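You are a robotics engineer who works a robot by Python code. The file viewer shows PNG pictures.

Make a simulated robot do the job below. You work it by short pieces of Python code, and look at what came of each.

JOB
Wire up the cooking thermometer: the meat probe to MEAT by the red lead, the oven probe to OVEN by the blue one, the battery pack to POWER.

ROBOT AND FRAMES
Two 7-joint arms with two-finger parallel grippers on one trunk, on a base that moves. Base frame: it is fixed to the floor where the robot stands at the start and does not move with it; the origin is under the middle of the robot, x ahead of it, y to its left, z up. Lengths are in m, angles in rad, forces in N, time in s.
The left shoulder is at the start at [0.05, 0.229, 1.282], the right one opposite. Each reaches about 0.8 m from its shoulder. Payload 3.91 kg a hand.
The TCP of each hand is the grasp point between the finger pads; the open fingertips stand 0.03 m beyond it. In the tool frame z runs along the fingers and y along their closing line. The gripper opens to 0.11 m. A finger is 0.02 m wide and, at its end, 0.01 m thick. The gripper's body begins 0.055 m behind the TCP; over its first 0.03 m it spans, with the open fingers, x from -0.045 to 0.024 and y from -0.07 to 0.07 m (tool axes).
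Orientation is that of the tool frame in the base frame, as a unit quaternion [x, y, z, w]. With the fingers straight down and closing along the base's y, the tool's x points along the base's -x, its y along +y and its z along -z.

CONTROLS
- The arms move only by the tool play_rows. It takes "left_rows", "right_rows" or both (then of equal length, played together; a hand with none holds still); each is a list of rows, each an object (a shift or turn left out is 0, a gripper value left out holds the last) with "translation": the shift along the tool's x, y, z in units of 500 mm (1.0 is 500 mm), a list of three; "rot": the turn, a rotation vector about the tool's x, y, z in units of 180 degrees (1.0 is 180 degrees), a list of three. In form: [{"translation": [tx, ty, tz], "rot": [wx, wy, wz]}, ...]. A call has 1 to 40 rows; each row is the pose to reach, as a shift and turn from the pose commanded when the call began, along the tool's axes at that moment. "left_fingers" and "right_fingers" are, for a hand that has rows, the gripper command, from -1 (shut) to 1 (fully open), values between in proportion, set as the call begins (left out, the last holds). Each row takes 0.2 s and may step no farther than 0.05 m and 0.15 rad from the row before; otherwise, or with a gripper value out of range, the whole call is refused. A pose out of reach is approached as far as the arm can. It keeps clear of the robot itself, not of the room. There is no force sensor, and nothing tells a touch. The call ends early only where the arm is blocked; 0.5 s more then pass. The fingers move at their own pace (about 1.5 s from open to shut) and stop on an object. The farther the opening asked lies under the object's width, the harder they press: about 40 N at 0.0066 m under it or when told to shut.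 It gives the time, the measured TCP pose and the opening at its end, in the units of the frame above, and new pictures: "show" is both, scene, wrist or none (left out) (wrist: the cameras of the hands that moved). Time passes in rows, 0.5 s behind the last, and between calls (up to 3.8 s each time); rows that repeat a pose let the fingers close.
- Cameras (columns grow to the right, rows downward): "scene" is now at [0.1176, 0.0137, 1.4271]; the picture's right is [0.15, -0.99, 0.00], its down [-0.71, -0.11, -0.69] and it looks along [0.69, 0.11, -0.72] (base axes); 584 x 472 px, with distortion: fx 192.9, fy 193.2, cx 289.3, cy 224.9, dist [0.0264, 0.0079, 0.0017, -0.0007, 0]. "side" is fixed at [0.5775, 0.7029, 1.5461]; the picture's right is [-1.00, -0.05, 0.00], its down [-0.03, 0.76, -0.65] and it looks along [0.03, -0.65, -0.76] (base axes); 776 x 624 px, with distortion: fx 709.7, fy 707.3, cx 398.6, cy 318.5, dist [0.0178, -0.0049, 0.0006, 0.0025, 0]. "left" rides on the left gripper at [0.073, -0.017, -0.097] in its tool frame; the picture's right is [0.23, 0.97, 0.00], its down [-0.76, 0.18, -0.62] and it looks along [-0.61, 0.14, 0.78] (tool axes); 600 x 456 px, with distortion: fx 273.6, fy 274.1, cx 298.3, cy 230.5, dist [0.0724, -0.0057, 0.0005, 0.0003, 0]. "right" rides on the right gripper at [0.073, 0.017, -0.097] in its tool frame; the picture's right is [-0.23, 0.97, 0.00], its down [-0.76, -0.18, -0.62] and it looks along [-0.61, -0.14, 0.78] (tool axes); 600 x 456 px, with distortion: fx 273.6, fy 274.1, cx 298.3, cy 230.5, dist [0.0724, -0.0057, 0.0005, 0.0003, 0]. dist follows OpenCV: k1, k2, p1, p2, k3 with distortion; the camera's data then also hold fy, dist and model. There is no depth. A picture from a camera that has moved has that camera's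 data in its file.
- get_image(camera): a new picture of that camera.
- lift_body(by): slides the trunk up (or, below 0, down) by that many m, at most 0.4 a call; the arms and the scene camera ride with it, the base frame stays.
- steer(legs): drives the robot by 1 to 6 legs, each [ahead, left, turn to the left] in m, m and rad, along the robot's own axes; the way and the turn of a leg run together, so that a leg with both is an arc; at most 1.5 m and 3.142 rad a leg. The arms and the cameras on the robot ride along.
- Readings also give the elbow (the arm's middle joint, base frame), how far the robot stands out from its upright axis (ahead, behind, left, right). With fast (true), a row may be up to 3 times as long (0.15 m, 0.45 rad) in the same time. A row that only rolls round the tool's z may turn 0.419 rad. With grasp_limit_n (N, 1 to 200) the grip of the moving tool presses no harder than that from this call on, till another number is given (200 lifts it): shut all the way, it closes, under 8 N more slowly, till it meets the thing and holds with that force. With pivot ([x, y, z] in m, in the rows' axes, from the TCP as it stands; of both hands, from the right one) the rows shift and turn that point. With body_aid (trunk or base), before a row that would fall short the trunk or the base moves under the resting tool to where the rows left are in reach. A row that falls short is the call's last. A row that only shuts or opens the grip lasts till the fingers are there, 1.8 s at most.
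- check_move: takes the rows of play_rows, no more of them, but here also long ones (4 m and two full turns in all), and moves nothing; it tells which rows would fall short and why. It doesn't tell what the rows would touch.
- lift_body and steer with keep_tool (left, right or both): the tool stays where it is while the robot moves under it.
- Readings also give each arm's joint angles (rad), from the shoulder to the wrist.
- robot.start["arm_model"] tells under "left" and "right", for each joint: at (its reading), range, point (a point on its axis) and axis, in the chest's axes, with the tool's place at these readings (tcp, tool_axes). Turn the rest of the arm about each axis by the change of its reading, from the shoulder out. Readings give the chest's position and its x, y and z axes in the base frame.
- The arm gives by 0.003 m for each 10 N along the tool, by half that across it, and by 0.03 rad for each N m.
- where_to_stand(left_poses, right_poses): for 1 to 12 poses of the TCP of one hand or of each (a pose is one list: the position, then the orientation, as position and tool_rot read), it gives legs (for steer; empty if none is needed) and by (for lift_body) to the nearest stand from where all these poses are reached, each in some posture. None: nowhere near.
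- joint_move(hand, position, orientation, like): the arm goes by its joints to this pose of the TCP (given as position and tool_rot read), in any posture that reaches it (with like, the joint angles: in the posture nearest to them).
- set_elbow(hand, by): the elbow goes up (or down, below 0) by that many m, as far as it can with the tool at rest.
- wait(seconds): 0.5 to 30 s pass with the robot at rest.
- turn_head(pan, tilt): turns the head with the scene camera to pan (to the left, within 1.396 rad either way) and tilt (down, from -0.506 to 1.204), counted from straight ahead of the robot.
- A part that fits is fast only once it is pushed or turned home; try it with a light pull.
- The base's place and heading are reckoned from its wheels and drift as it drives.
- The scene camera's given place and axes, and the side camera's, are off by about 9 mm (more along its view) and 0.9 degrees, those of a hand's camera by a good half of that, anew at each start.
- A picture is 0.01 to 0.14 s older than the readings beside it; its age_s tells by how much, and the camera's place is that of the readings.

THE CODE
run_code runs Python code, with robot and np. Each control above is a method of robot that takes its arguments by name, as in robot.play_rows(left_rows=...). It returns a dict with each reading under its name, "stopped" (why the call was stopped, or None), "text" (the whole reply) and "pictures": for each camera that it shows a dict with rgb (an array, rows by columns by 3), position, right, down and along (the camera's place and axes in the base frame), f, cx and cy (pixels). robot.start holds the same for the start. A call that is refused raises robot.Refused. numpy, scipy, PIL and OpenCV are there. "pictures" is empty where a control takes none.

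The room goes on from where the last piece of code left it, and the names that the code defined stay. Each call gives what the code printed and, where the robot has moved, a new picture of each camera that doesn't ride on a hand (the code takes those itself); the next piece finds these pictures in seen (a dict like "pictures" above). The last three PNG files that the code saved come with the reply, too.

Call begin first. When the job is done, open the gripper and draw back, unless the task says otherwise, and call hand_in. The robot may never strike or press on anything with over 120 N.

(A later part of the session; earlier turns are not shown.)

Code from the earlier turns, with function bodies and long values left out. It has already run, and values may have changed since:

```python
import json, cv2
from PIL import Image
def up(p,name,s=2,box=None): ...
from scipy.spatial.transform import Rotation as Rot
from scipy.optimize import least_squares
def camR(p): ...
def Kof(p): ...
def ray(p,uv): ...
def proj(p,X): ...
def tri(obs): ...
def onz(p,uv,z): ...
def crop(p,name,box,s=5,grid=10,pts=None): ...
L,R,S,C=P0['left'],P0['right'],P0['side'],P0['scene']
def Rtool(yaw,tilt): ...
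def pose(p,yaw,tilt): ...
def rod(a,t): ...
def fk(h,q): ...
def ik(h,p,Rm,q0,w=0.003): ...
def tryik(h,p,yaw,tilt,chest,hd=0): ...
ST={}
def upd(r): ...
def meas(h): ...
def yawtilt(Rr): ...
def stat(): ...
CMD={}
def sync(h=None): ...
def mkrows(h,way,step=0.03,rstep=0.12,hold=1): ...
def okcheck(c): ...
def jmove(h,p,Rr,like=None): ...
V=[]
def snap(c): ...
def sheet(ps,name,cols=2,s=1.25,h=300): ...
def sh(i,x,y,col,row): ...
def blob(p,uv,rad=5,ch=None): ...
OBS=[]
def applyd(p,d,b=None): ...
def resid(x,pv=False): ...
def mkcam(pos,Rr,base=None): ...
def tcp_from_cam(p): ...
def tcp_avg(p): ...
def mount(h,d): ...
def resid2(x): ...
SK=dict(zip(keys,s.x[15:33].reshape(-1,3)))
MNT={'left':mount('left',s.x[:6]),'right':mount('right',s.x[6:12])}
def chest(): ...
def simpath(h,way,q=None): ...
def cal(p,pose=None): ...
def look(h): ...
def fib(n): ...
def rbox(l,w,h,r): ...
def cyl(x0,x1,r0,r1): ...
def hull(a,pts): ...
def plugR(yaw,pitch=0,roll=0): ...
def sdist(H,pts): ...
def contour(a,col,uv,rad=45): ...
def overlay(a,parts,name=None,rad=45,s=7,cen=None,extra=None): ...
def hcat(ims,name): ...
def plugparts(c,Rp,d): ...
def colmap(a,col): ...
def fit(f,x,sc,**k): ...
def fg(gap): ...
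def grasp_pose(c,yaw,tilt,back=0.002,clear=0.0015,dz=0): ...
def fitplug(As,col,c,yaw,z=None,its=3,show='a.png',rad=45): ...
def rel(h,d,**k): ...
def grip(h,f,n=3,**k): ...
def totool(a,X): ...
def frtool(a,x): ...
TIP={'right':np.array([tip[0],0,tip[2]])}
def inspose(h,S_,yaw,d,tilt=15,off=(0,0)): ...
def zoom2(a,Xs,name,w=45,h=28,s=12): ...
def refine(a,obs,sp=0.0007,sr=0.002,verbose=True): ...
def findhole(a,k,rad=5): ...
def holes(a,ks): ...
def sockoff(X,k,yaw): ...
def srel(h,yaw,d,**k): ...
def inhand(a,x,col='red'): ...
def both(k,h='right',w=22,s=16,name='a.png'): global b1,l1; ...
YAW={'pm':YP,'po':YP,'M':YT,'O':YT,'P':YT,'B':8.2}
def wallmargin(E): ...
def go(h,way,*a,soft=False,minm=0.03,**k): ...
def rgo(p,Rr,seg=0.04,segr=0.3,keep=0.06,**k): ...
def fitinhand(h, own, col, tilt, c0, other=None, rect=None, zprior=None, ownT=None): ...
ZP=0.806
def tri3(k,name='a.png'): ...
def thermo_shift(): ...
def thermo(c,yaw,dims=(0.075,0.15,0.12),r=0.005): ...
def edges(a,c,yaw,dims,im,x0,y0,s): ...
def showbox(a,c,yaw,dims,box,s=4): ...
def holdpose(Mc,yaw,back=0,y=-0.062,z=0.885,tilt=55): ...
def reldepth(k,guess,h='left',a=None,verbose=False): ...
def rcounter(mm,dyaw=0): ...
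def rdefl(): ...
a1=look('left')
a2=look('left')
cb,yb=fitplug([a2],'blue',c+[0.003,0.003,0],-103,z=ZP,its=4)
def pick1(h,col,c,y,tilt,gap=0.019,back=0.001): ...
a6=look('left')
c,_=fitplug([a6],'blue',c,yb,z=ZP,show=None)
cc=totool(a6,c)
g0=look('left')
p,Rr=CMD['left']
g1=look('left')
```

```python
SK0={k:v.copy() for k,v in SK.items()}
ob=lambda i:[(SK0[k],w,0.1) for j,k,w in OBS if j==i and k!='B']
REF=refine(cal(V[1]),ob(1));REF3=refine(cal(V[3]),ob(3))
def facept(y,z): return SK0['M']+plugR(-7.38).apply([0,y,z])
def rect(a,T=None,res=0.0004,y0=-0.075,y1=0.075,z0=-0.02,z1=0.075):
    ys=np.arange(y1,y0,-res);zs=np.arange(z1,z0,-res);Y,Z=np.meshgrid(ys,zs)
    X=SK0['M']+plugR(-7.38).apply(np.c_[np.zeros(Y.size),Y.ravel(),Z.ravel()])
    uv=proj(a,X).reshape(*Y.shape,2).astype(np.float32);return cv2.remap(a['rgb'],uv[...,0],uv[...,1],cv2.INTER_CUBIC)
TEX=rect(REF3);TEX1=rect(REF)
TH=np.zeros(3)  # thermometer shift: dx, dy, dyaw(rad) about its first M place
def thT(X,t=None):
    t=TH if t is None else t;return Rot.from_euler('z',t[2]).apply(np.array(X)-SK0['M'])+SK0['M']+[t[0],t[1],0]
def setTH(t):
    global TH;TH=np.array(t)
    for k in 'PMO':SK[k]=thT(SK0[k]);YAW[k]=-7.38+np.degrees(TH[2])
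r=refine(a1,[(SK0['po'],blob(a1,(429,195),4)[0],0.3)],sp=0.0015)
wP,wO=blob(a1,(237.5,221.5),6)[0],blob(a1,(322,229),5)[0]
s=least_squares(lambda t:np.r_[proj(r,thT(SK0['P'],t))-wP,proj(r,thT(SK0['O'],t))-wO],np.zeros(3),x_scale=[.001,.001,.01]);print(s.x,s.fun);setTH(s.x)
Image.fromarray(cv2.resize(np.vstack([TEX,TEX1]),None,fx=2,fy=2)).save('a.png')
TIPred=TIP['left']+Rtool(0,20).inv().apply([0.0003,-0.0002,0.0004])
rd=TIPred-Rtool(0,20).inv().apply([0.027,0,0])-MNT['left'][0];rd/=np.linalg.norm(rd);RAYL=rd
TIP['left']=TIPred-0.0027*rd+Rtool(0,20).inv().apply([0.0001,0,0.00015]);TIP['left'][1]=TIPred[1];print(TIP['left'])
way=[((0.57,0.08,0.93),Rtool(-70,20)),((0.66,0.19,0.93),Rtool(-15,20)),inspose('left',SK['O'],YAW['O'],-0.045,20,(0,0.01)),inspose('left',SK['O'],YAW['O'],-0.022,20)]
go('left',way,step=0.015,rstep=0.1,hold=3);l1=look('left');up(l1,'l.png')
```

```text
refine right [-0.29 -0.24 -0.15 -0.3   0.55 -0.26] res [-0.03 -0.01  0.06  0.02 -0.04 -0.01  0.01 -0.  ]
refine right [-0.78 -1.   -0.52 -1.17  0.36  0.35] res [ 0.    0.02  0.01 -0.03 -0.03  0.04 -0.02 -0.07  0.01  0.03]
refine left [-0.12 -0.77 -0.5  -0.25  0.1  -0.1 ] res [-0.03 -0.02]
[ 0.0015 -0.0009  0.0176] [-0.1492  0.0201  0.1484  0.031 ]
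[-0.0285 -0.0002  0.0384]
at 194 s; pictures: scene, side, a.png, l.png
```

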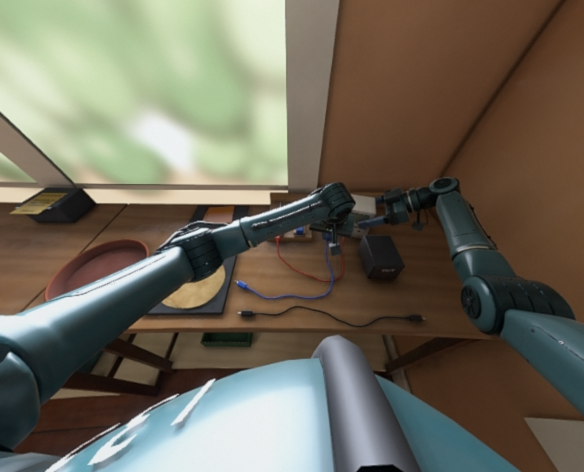

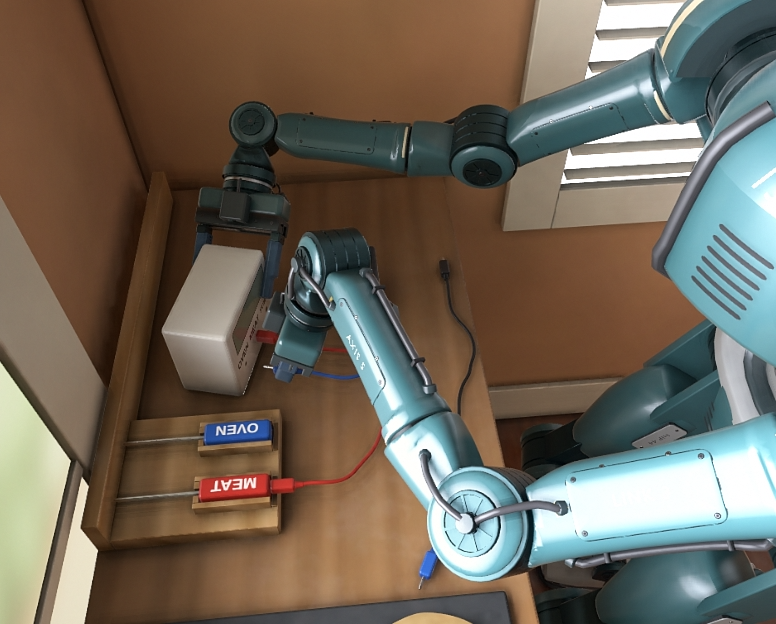

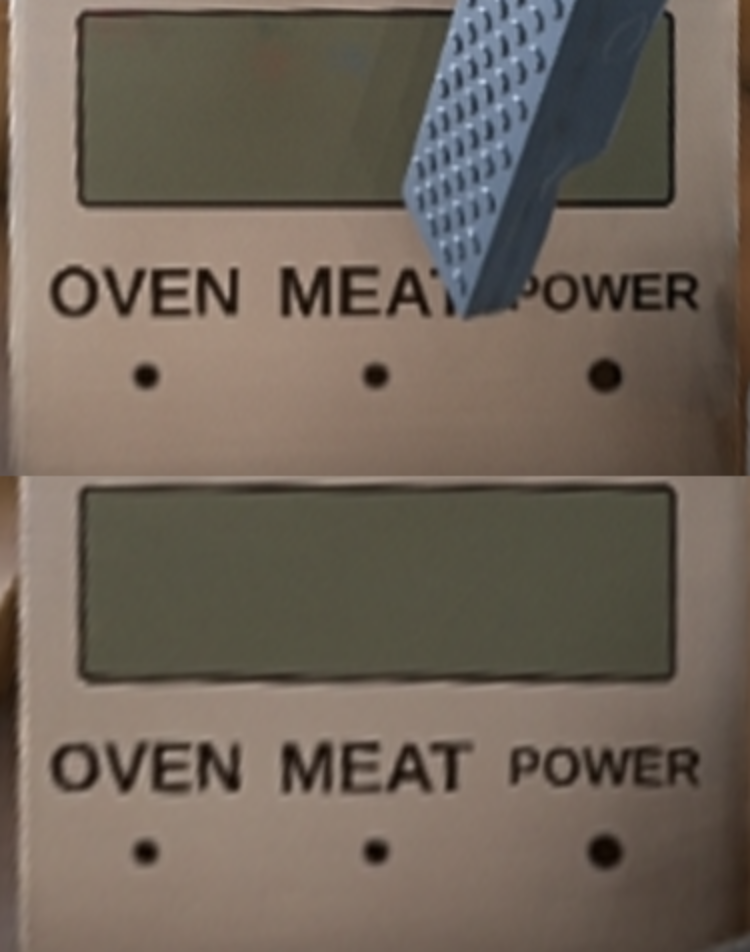

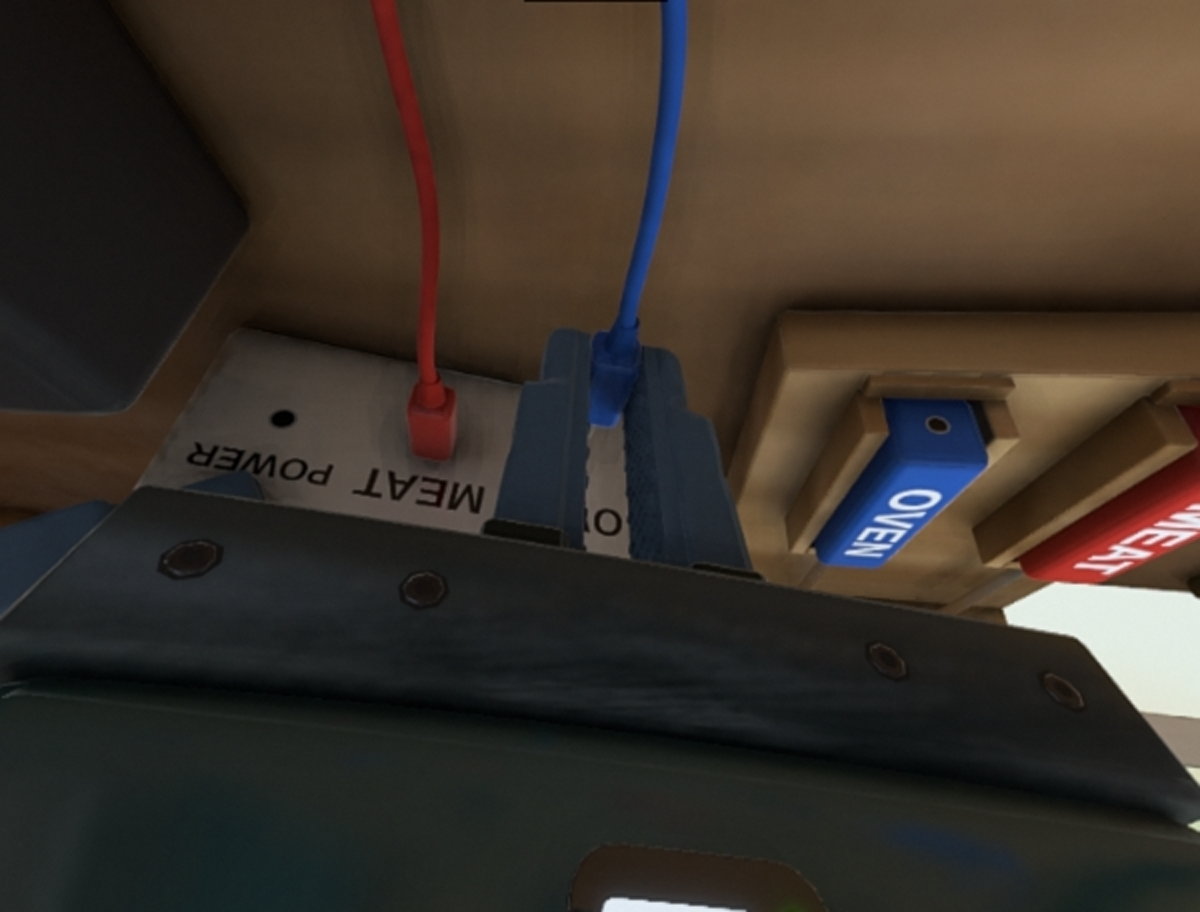

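```python
RES=0.0004
def rect2(a):
    ys=np.arange(0.075,-0.075,-RES);zs=np.arange(0.075,-0.02,-RES);Y,Z=np.meshgrid(ys,zs)
    X=thT(SK0['M']+plugR(-7.38).apply(np.c_[np.zeros(Y.size),Y.ravel(),Z.ravel()]))
    uv=proj(a,X).reshape(*Y.shape,2).astype(np.float32);return cv2.remap(a['rgb'],uv[...,0],uv[...,1],cv2.INTER_CUBIC)
gr=lambda t:cv2.GaussianBlur(cv2.cvtColor(t,cv2.COLOR_RGB2GRAY).astype(np.float32),(0,0),1.2)
T3,T1=gr(TEX),gr(TEX1)
PATCH={'Ov':(T3,37,146,14,18),'V':(T3,62,146,13,18),'EN':(T3,98,146,24,18),'ME':(T3,166,146,29,18),'AT':(T1,214,146,25,18),'PO':(T1,273,146,21,15),'WER':(T3,322,146,30,15),'hO':(T3,73,188,13,13),'hP':(T3,302,188,15,15),'hM':(T3,187,188,13,13)}
def track(a,sr=12,thr=0.88):
    g=gr(rect2(a));obs=[];names=[]
    for n,(Tm,x,y,w,h) in PATCH.items():
        t=Tm[y-h:y+h+1,x-w:x+w+1];x0,y0=max(x-w-sr,0),y-h-sr;win=g[y0:y+h+sr+1,x0:x+w+sr+1]
        m=cv2.matchTemplate(win,t,cv2.TM_CCOEFF_NORMED);iy,ix=np.unravel_index(m.argmax(),m.shape)
        if m.max()<thr or iy in(0,m.shape[0]-1) or ix in(0,m.shape[1]-1):continue
        pk=lambda p,q,r:(p-r)/(2*(p-2*q+r))
        xs=x0+ix+pk(*m[iy,ix-1:ix+2])+w;ys=y0+iy+pk(*m[iy-1:iy+2,ix])+h
        W=lambda x,y:thT(facept(0.075-x*RES,0.075-y*RES))
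        obs.append((W(x,y),proj(a,W(xs,ys)),0.15));names.append(n)
    return obs,names
def thpose(k,h='left',a=None,sp=0.004,syaw=0.01,verbose=True):
    a=a or look(h);r=a
    for it in range(2):
        obs,names=track(r,sr=20 if it==0 else 5)
        r=refine(a,obs,sp=sp,sr=np.array([0.003,0.003,syaw]),verbose=False)
    res=np.array([proj(r,X)-uv for X,uv,_ in obs])
    if verbose:print('off',np.round(sockoff(frtool(r,TIP[h]),k,YAW[k]),2),'relyaw',round(yawtilt(r['T'][1])[0]-YAW[k],2),names,'res',round(res.std(),2),'defl',np.round(plugR(YAW[k]).inv().apply(a['T'][0]-CMD[h][0])*1000,1),yawtilt(a['T'][1]))
    return r
r=thpose('O',a=l1);off=sockoff(frtool(r,TIP['left']),'O',YAW['O'])
srel('left',YAW['O'],[-7-off[0],-off[1],-off[2]]);r=thpose('O');sd=snap('side')
hcat([crop(r,None,(278,195,312,235),18,5,pts=proj(r,[SK['O'],frtool(r,TIP['left'])])),crop(sd,None,(235,345,275,385),18,5)],'a.png')
print(blob(sd,(246,364),4))
```

```text
off [-22.58   0.76   0.33] relyaw 0.35 ['Ov', 'ME', 'AT', 'PO', 'hP'] res 0.14 defl [1.2 1.7 0.4] [-6.3  19.79  0.05]
off [-6.12 -1.96  0.49] relyaw 0.39 ['ME', 'AT', 'PO', 'hP'] res 0.12 defl [ 1.9 -0.3  0.2] [-6.34 19.87  0.01]
(array([245.5844, 363.1976]), np.float64(1.1744542733243213))
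at 196 s; pictures: scene, side, a.png
```

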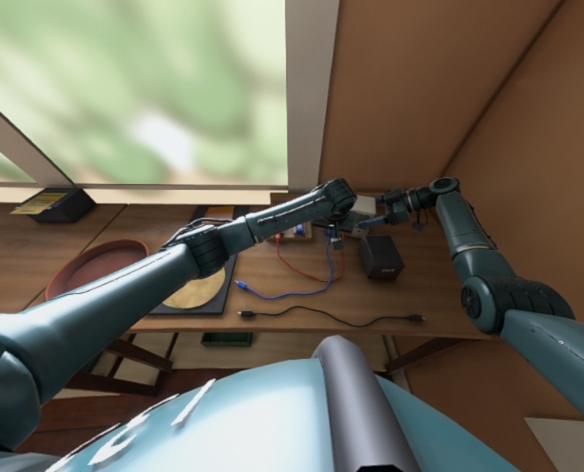

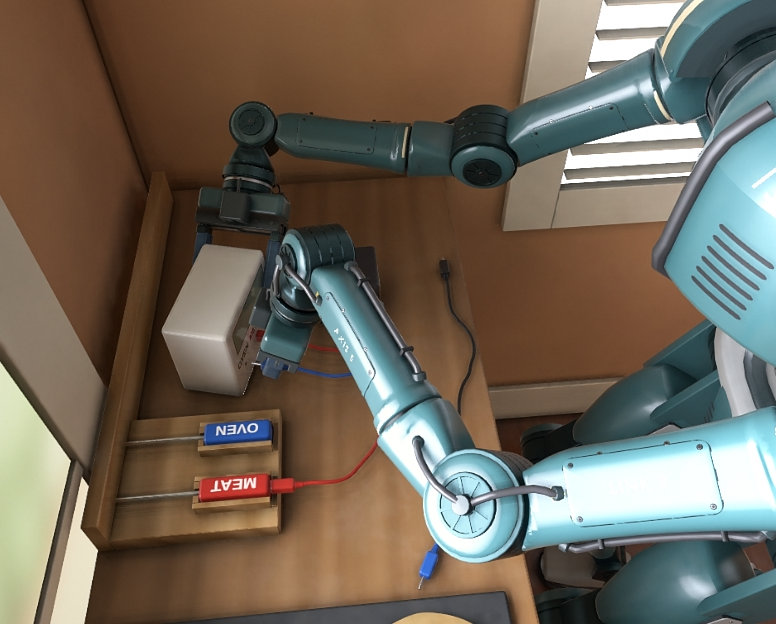

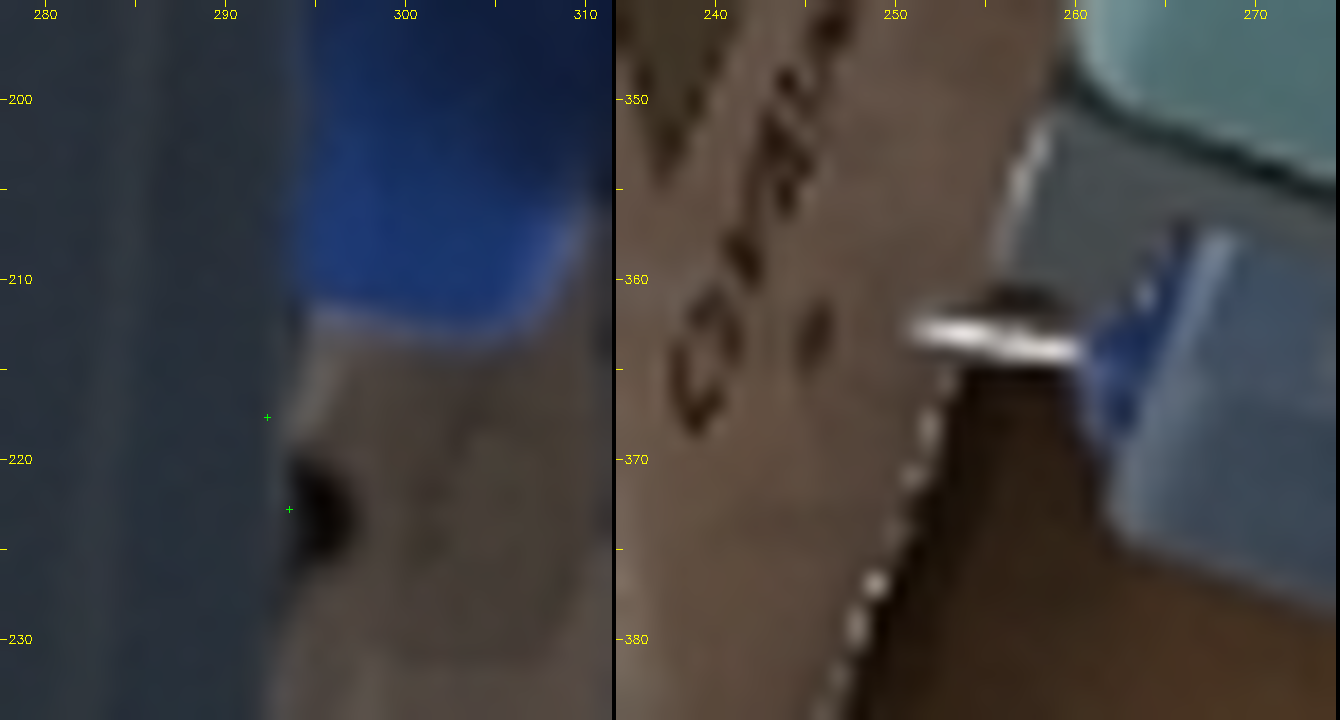

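```python
X=frtool(r,TIP['left']);d=proj(S,X)-proj(S,SK['O']);print('pred',d,'seen',np.array([250.8,362.6])-[245.6,363.2],'per mm along ray',proj(S,frtool(r,TIP['left']+0.001*RAYL))-proj(S,X))
def align(k,d,h='left',tol=0.35,n=5,gain=0.7,posef=None):
    posef=posef or thpose
    for i in range(n):
        r=posef(k,h);off=sockoff(frtool(r,TIP[h]),k,YAW[k])
        if max(abs(off[1]),abs(off[2]))<tol and abs(off[0]-d)<1.5:break
        srel(h,YAW[k],[(d-off[0])*gain,-off[1]*gain,-off[2]*gain],hold=1)
    else: r=posef(k,h)
    return r
r=align('O',-3.5);sd=snap('side')
hcat([crop(r,None,(278,195,312,235),18,5,pts=proj(r,[SK['O'],frtool(r,TIP['left'])])),crop(sd,None,(235,345,275,385),18,5)],'a.png')
X=frtool(r,TIP['left']);print(proj(S,X)-proj(S,SK['O'])+[245.6,363.2])
```

```text
pred [ 5.1304 -0.8654] seen [ 5.2 -0.6] per mm along ray [-0.5284  0.3107]
off [-6.1  -1.96  0.48] relyaw 0.39 ['ME', 'AT', 'PO', 'hP'] res 0.12 defl [ 1.9 -0.3  0.2] [-6.34 19.87  0.01]
off [-4.84  0.64 -0.68] relyaw 0.44 ['ME', 'AT', 'PO', 'hP'] res 0.12 defl [ 1.9  0.4 -0.9] [-6.31 19.83  0.09]
off [-4.57 -0.21 -1.07] relyaw 0.5 ['ME', 'AT', 'PO', 'hP'] res 0.11 defl [ 1.7  0.6 -1.8] [-6.27 19.8   0.14]
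off [-3.57  0.08  0.57] relyaw 0.57 ['ME', 'AT', 'PO', 'hP'] res 0.12 defl [ 1.5  1.6 -0.2] [-6.26 19.82  0.18]
off [-3.98 -1.39 -0.63] relyaw 0.44 ['ME', 'AT', 'PO', 'hP'] res 0.12 defl [ 1.5 -1.2 -2. ] [-6.28 19.82  0.07]
off [-3.08  0.32  0.66] relyaw 0.51 ['ME', 'AT', 'PO', 'hP'] res 0.12 defl [ 2.6 -0.1 -0.9] [-6.27 19.83  0.11]
[247.8176 363.3986]
at 198 s; pictures: scene, side, a.png
```

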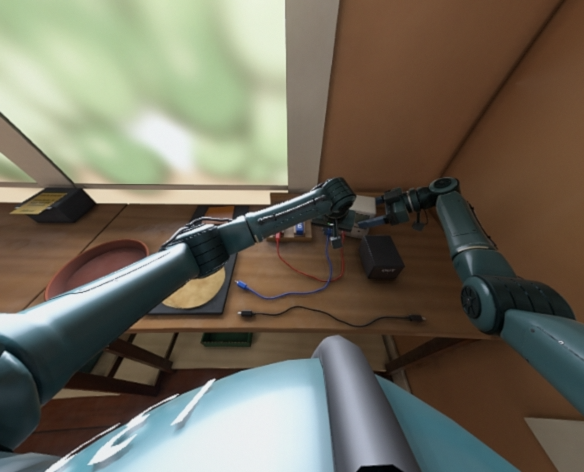

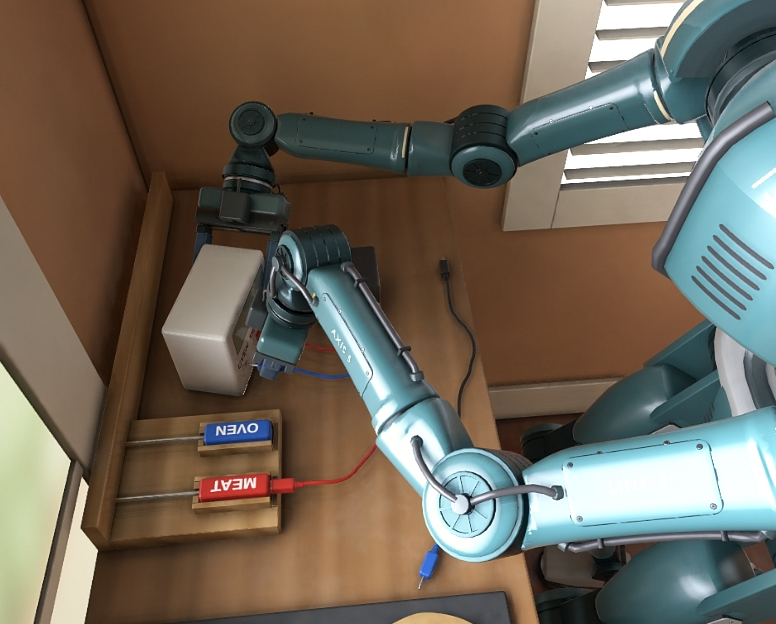

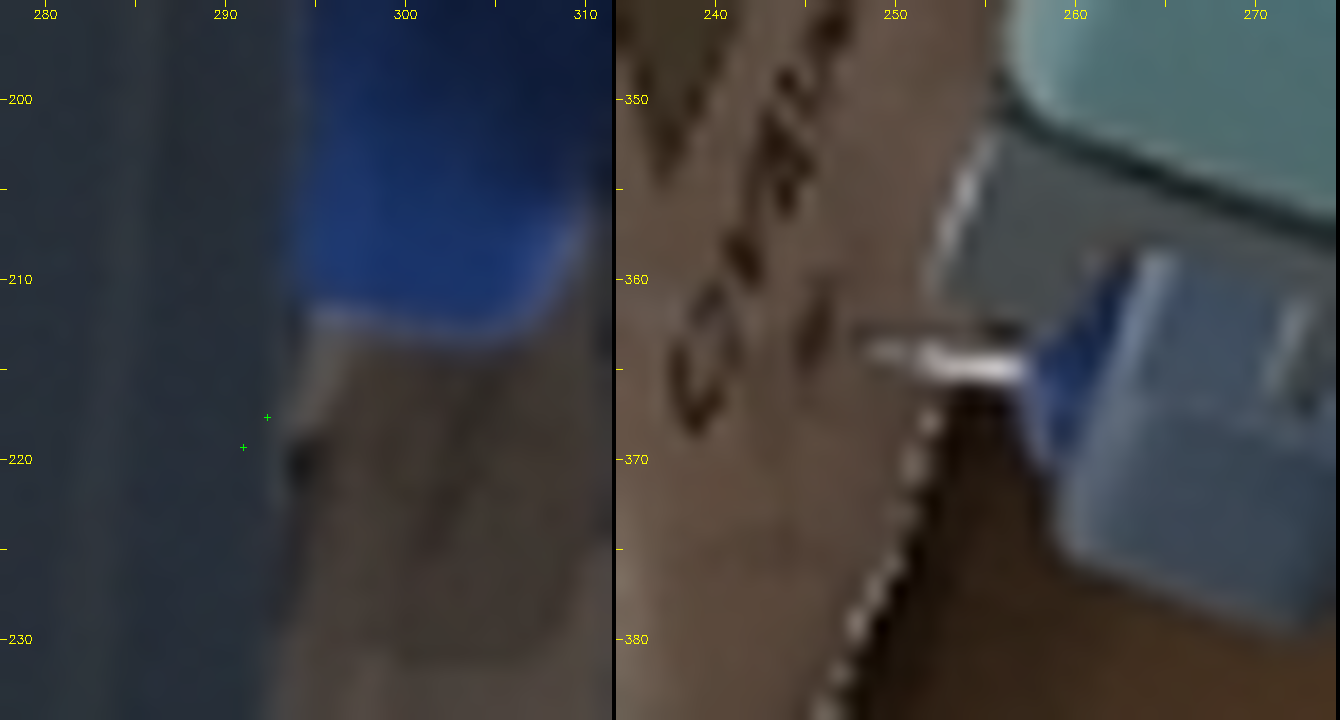

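```python
srel('left',YAW['O'],[7,-0.35,-0.45],step=0.002);r=thpose('O');sd=snap('side');print(thermo_shift())
hcat([crop(r,None,(278,195,312,235),18,5,pts=proj(r,[SK['O'],frtool(r,TIP['left'])])),crop(sd,None,(235,345,275,385),18,5)],'a.png')
```

```text
off [2.87 0.03 0.15] relyaw 0.69 ['ME', 'AT', 'PO', 'hP'] res 0.12 defl [ 2.   0.9 -0.5] [-6.29 19.64  0.17]
[[-1.22, -0.28], [-2.33, 0.02], [-1.61, -0.2]]
at 200 s; pictures: scene, side, a.png
```

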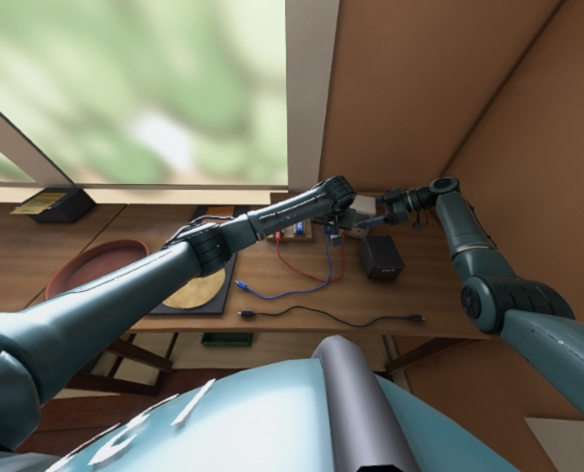

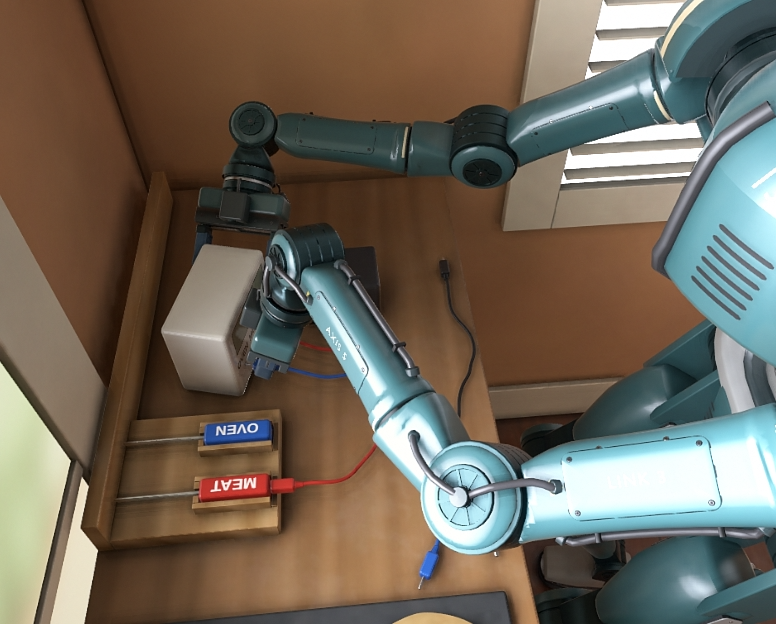

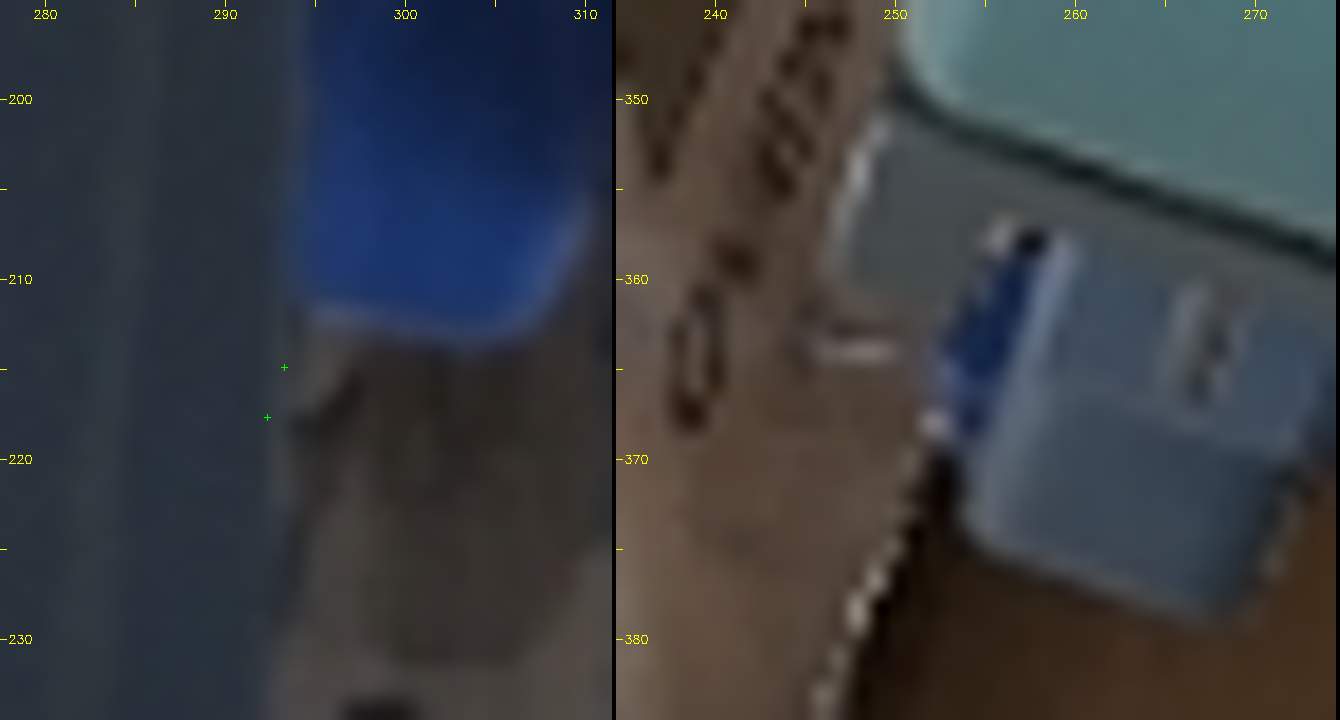

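```python
print(grip('right',-1,2,grasp_limit_n=35))
RH0=CMD['right']
srel('left',YAW['O'],[6,0,0],step=0.002);r=thpose('O',syaw=0.03);print(thermo_shift())
for i in range(3):
    rcounter(0.7,0.5);srel('left',YAW['O'],[2,0,0],step=0.001);r=thpose('O',syaw=0.03);print(thermo_shift())
rdefl();print(ST['right_finger_gap'])
```

```text
0.0799
off [6.47 0.06 0.22] relyaw 1.32 ['ME', 'AT', 'PO', 'hP'] res 0.13 defl [0.5 0.8 0.6] [-6.29 19.47  0.11]
[[-2.55, -0.69], [-2.83, -0.24], [-2.97, -0.33]]
off [8.15 0.03 0.13] relyaw 1.22 ['ME', 'AT', 'PO', 'hP'] res 0.13 defl [-0.1  0.8 -0.2] [-6.25 19.51  0.08]
[[-2.31, -0.55], [-2.81, -0.23], [-2.92, -0.32]]
off [9.38 0.03 0.16] relyaw 1.23 ['ME', 'AT', 'PO', 'hP'] res 0.14 defl [-0.5 -0.1 -0.7] [-6.23 19.4   0.11]
[[-2.14, -0.78], [-2.56, -0.34], [-2.89, -0.43]]
off [12.19  0.03  0.29] relyaw 0.78 ['ME', 'AT', 'PO', 'hP'] res 0.15 defl [-0.3 -0.2 -0.2] [-6.27 19.4   0.14]
[[-1.66, -0.79], [-2.39, -0.52], [-2.86, -0.5]]
right defl [ 3.3 -0.   0.4] [83.37 54.97 -0.72] [84.9 55.   0. ]
0.0799
at 205 s; pictures: scene, side
```

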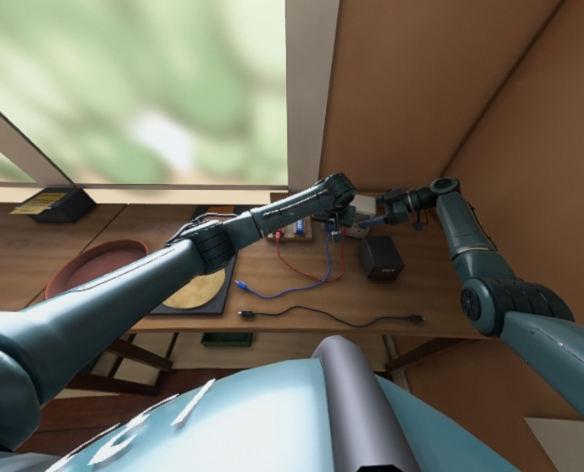

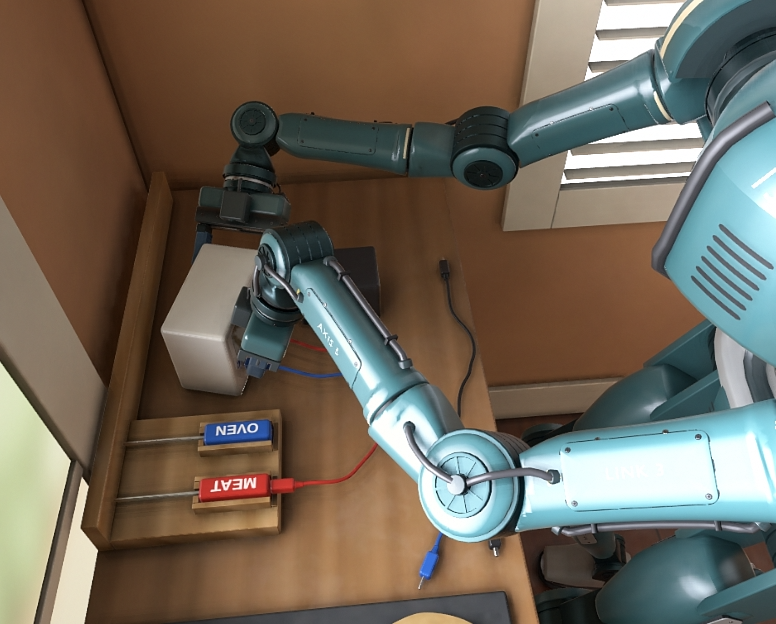

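```python
for i in range(3):
    rcounter(0.4,0.4);srel('left',YAW['O'],[1.7,0,0],step=0.001);r=thpose('O',syaw=0.03);print(thermo_shift())
rdefl();print(ST['right_finger_gap'])
crop(snap('side'),'b.png',(215,330,295,400),12,5)
```

```text
off [13.98  0.02  0.21] relyaw 0.77 ['ME', 'AT', 'PO', 'hP'] res 0.17 defl [-0.5  0.1  0.3] [-6.21 19.32  0.15]
[[-1.65, -0.84], [-2.38, -0.55], [-2.84, -0.49]]
off [13.99  0.01  0.19] relyaw 0.74 ['ME', 'AT', 'PO', 'hP'] res 0.17 defl [-0.5 -0.4 -0.4] [-6.33 19.24  0.16]
[[-1.84, -1.0], [-2.64, -0.63], [-2.94, -0.67]]
off [14.06 -0.01  0.23] relyaw 0.5 ['ME', 'AT', 'PO', 'hP'] res 0.18 defl [-2.2 -1.4  0.5] [-6.37 19.1   0.19]
[[-1.79, -1.81], [-2.77, -1.33], [-3.38, -1.51]]
right defl [ 6.1 -1.5 -0.8] [83.4  55.   -0.81] [86.1 55.   0. ]
0.0799
at 210 s; pictures: scene, side, b.png
```

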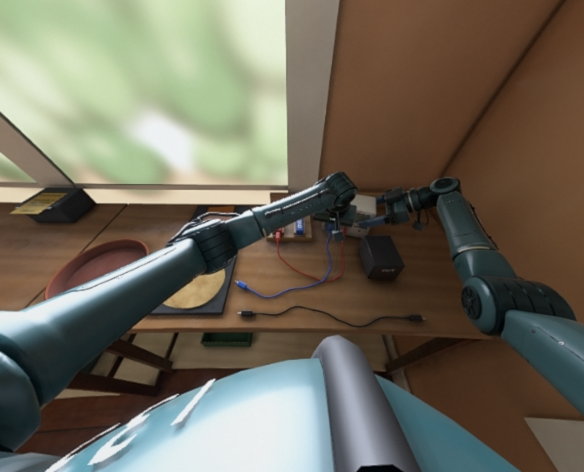

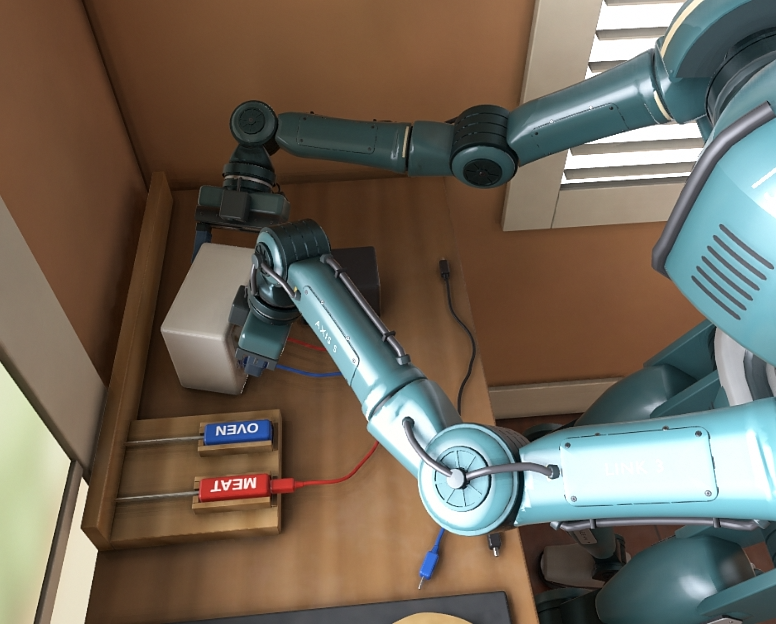

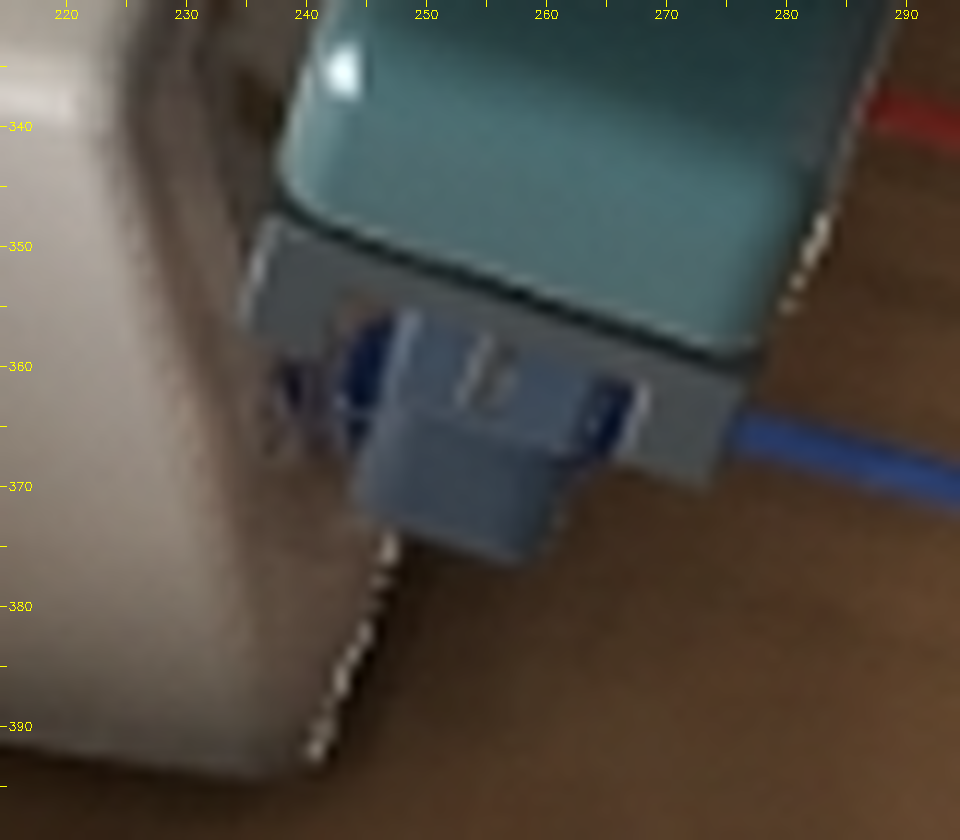

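```python
srel('left',YAW['O'],[-3,0,0],step=0.0015,hold=1)
go('right',RH0,step=0.001,rstep=0.01,hold=1);r=thpose('O',syaw=0.03);rdefl()
srel('left',YAW['O'],[-2.5,0,0],step=0.0015);r=thpose('O',syaw=0.03);rdefl()
srel('left',YAW['O'],[-2,0,0],step=0.0015);r=thpose('O',syaw=0.03);rdefl()
```

```text
off [13.64  0.14  0.26] relyaw 1.34 ['ME', 'AT', 'PO', 'hP'] res 0.13 defl [0.6 1.3 0.4] [-6.46 19.62  0.12]
right defl [ 2.6 -1.1 -0.2] [82.8  54.9  -0.05] [83.4 55.   0. ]
off [13.69  0.09  0.25] relyaw 1.14 ['ME', 'AT', 'PO', 'hP'] res 0.13 defl [ 1.8  0.4 -0.4] [-6.14 20.11  0.14]
right defl [ 1.1 -0.2  0.1] [83.27 54.95 -0.19] [83.4 55.   0. ]
off [13.59  0.06  0.2 ] relyaw 0.79 ['ME', 'AT', 'PO', 'hP'] res 0.13 defl [ 3.2  0.4 -0.6] [-6.31 19.99  0.07]
right defl [ 1.6  0.2 -0.6] [83.6  54.87  0.02] [83.4 55.   0. ]
at 214 s; pictures: scene, side
```

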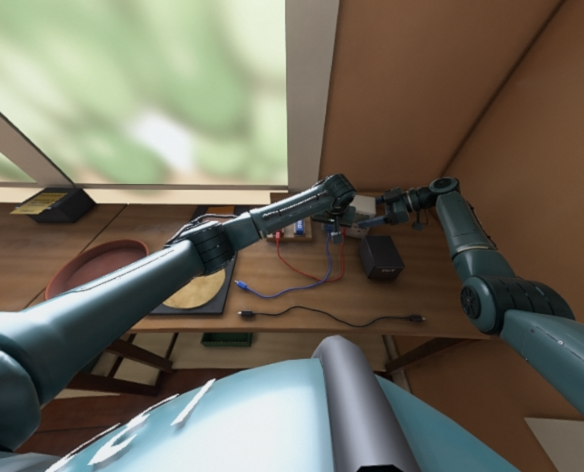

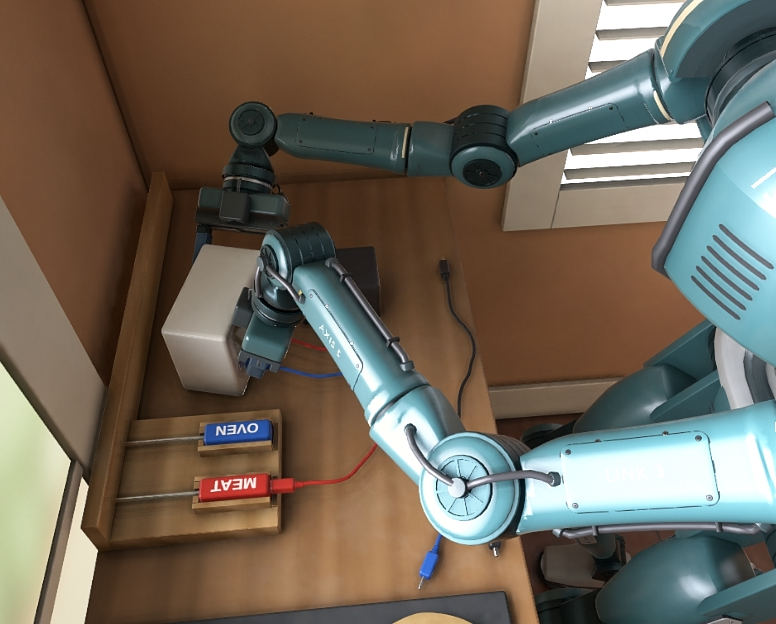

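```python
srel('left',YAW['O'],[2.5,0,0],step=0.0015,hold=1)
grip('left',fg(0.019),3)
p,Rr=CMD['left'];go('left',(p-Rr.apply([0,0,0.045]),Rr),step=0.008,hold=1)
go('left',((0.69,0.20,0.94),Rtool(-10,12)),hold=3,fingers=1);grip('left',1,2)
grip('right',fg(0.1),3,grasp_limit_n=200)
p,Rr=CMD['right'];go('right',(p-Rr.apply([0,0,0.065]),Rr),step=0.012,hold=1)
a1=look('left');up(a1,'l.png')
go('left',[((0.68,0.40,1.0),Rtool(-40,20)),((0.70,0.62,1.03),Rtool(-65,25))])
rgo((0.78,0.02,1.02),Rtool(70,35));stat()
print(onz(S,(428,568),ZP),onz(S,(420,588),ZP))
```

```text
elbow [0.4954, -0.1217, 1.0143] 0.072
left [0.7005 0.6183 1.0296] [-64.84  25.    -0.14] gap 0.1099 q [0.965, 1.11, -0.616, 1.494, 1.614, -1.66, -0.852] elb [0.383, 0.7321, 1.1008]
right [0.7815 0.0223 1.0194] [69.93 34.77 -0.03] gap 0.0998 q [0.915, 0.415, -0.262, 1.389, 1.101, -1.815, -0.787] elb [0.4954, -0.1217, 1.0143]
t 228.5 base [0.2103, 0.2284, 0.001] chest [0.2058, 0.2276, 1.1722] out [0.64, 0.295, 0.567, 0.413]
[0.5599 0.417  0.806 ] [0.5678 0.4383 0.806 ]
at 229 s; pictures: scene, side, l.png
```

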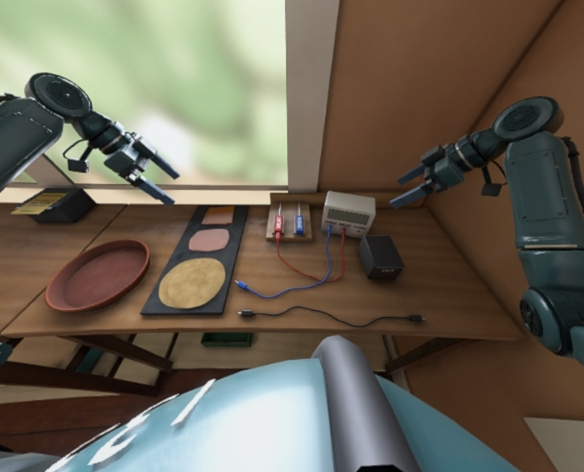

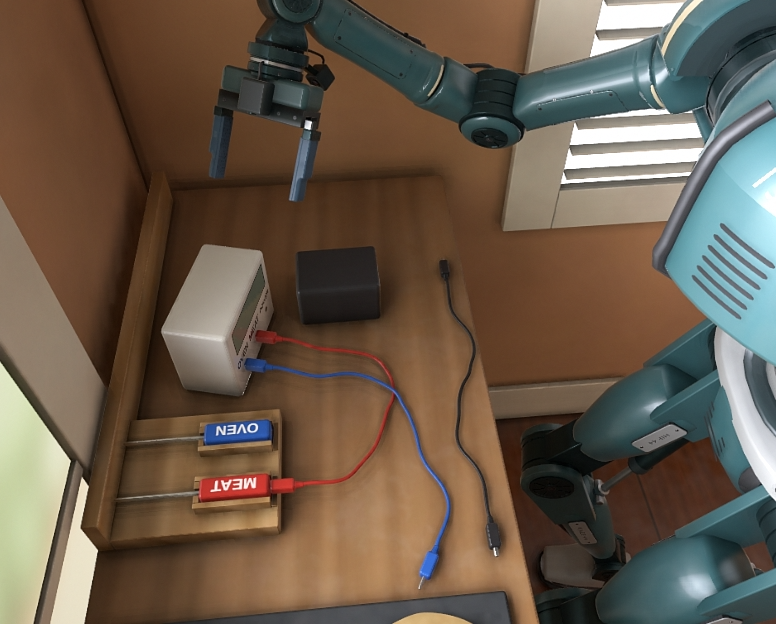

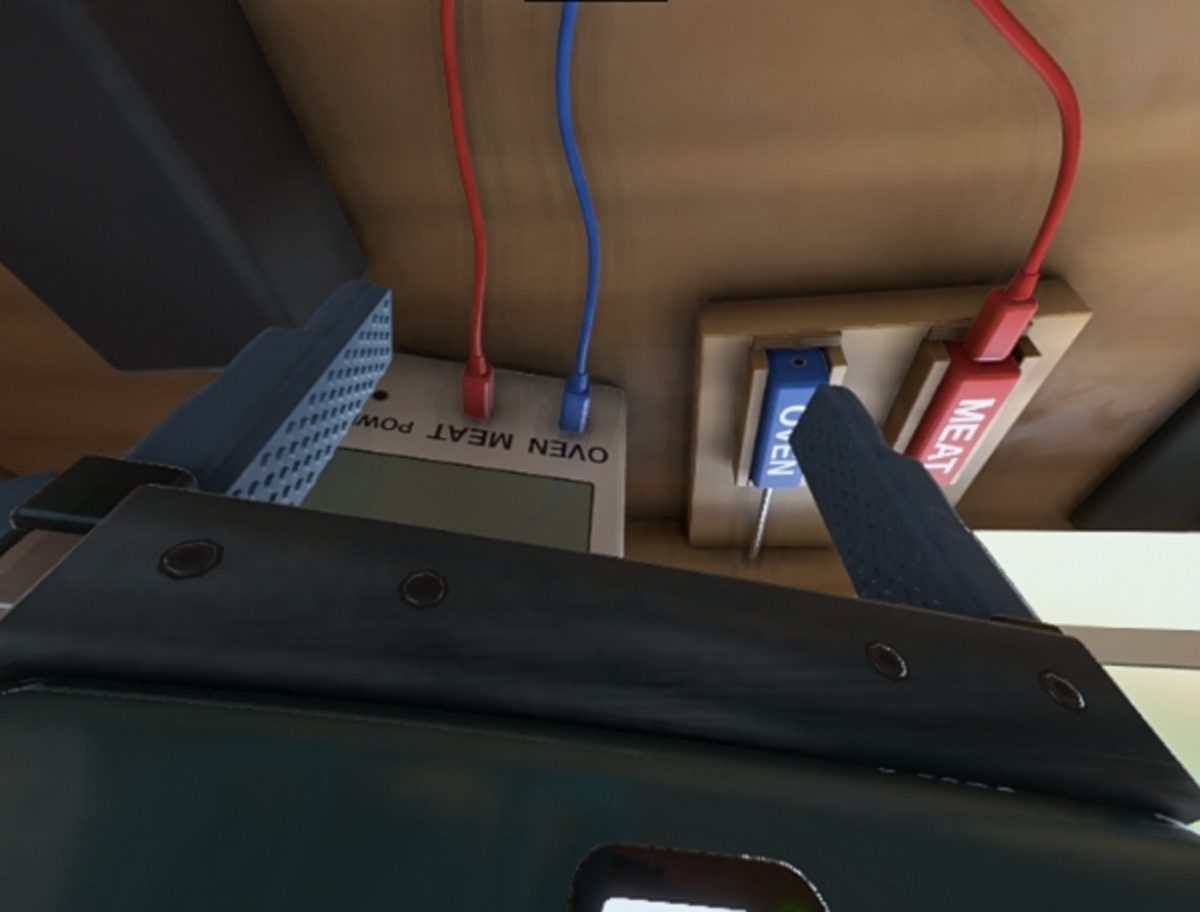

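```python
rgo((0.69,0.25,1.0),Rtool(70,20),seg=0.08)
upd(robot.set_elbow(hand='right',by=0.04));print(ST['right_elbow'],wallmargin(ST['right_elbow']))
rgo((0.555,0.405,0.89),Rtool(70,15),seg=0.08,fingers=fg(0.05));grip('right',fg(0.05),2);stat()
a2=look('right');up(a2,'r.png')
cb,yb=fitplug([a2],'blue',np.array([0.562,0.418,ZP]),70,z=ZP,its=4)
```

```text
elbow [0.5269, -0.03, 1.0229] 0.16
[0.5384, -0.0594, 1.0567] 0.12862400000000004
elbow [0.5129, 0.0645, 1.0077] 0.256
left [0.7007 0.6184 1.0292] [-64.86  25.06  -0.23] gap 0.1099 q [0.963, 1.11, -0.616, 1.494, 1.613, -1.66, -0.853] elb [0.3845, 0.7287, 1.1007]
right [0.5536 0.4024 0.8892] [69.93 15.21 -0.12] gap 0.0501 q [0.993, -0.145, -1.349, 1.546, 0.885, -1.573, 0.318] elb [0.5129, 0.0645, 1.0077]
t 237.6 base [0.2103, 0.2284, 0.001] chest [0.2056, 0.227, 1.1715] out [0.563, 0.295, 0.566, 0.295]
plug [ 0.563   0.4158  0.806  69.3549] rms 0.3 [117]
at 238 s; pictures: scene, side, r.png, a.png
```

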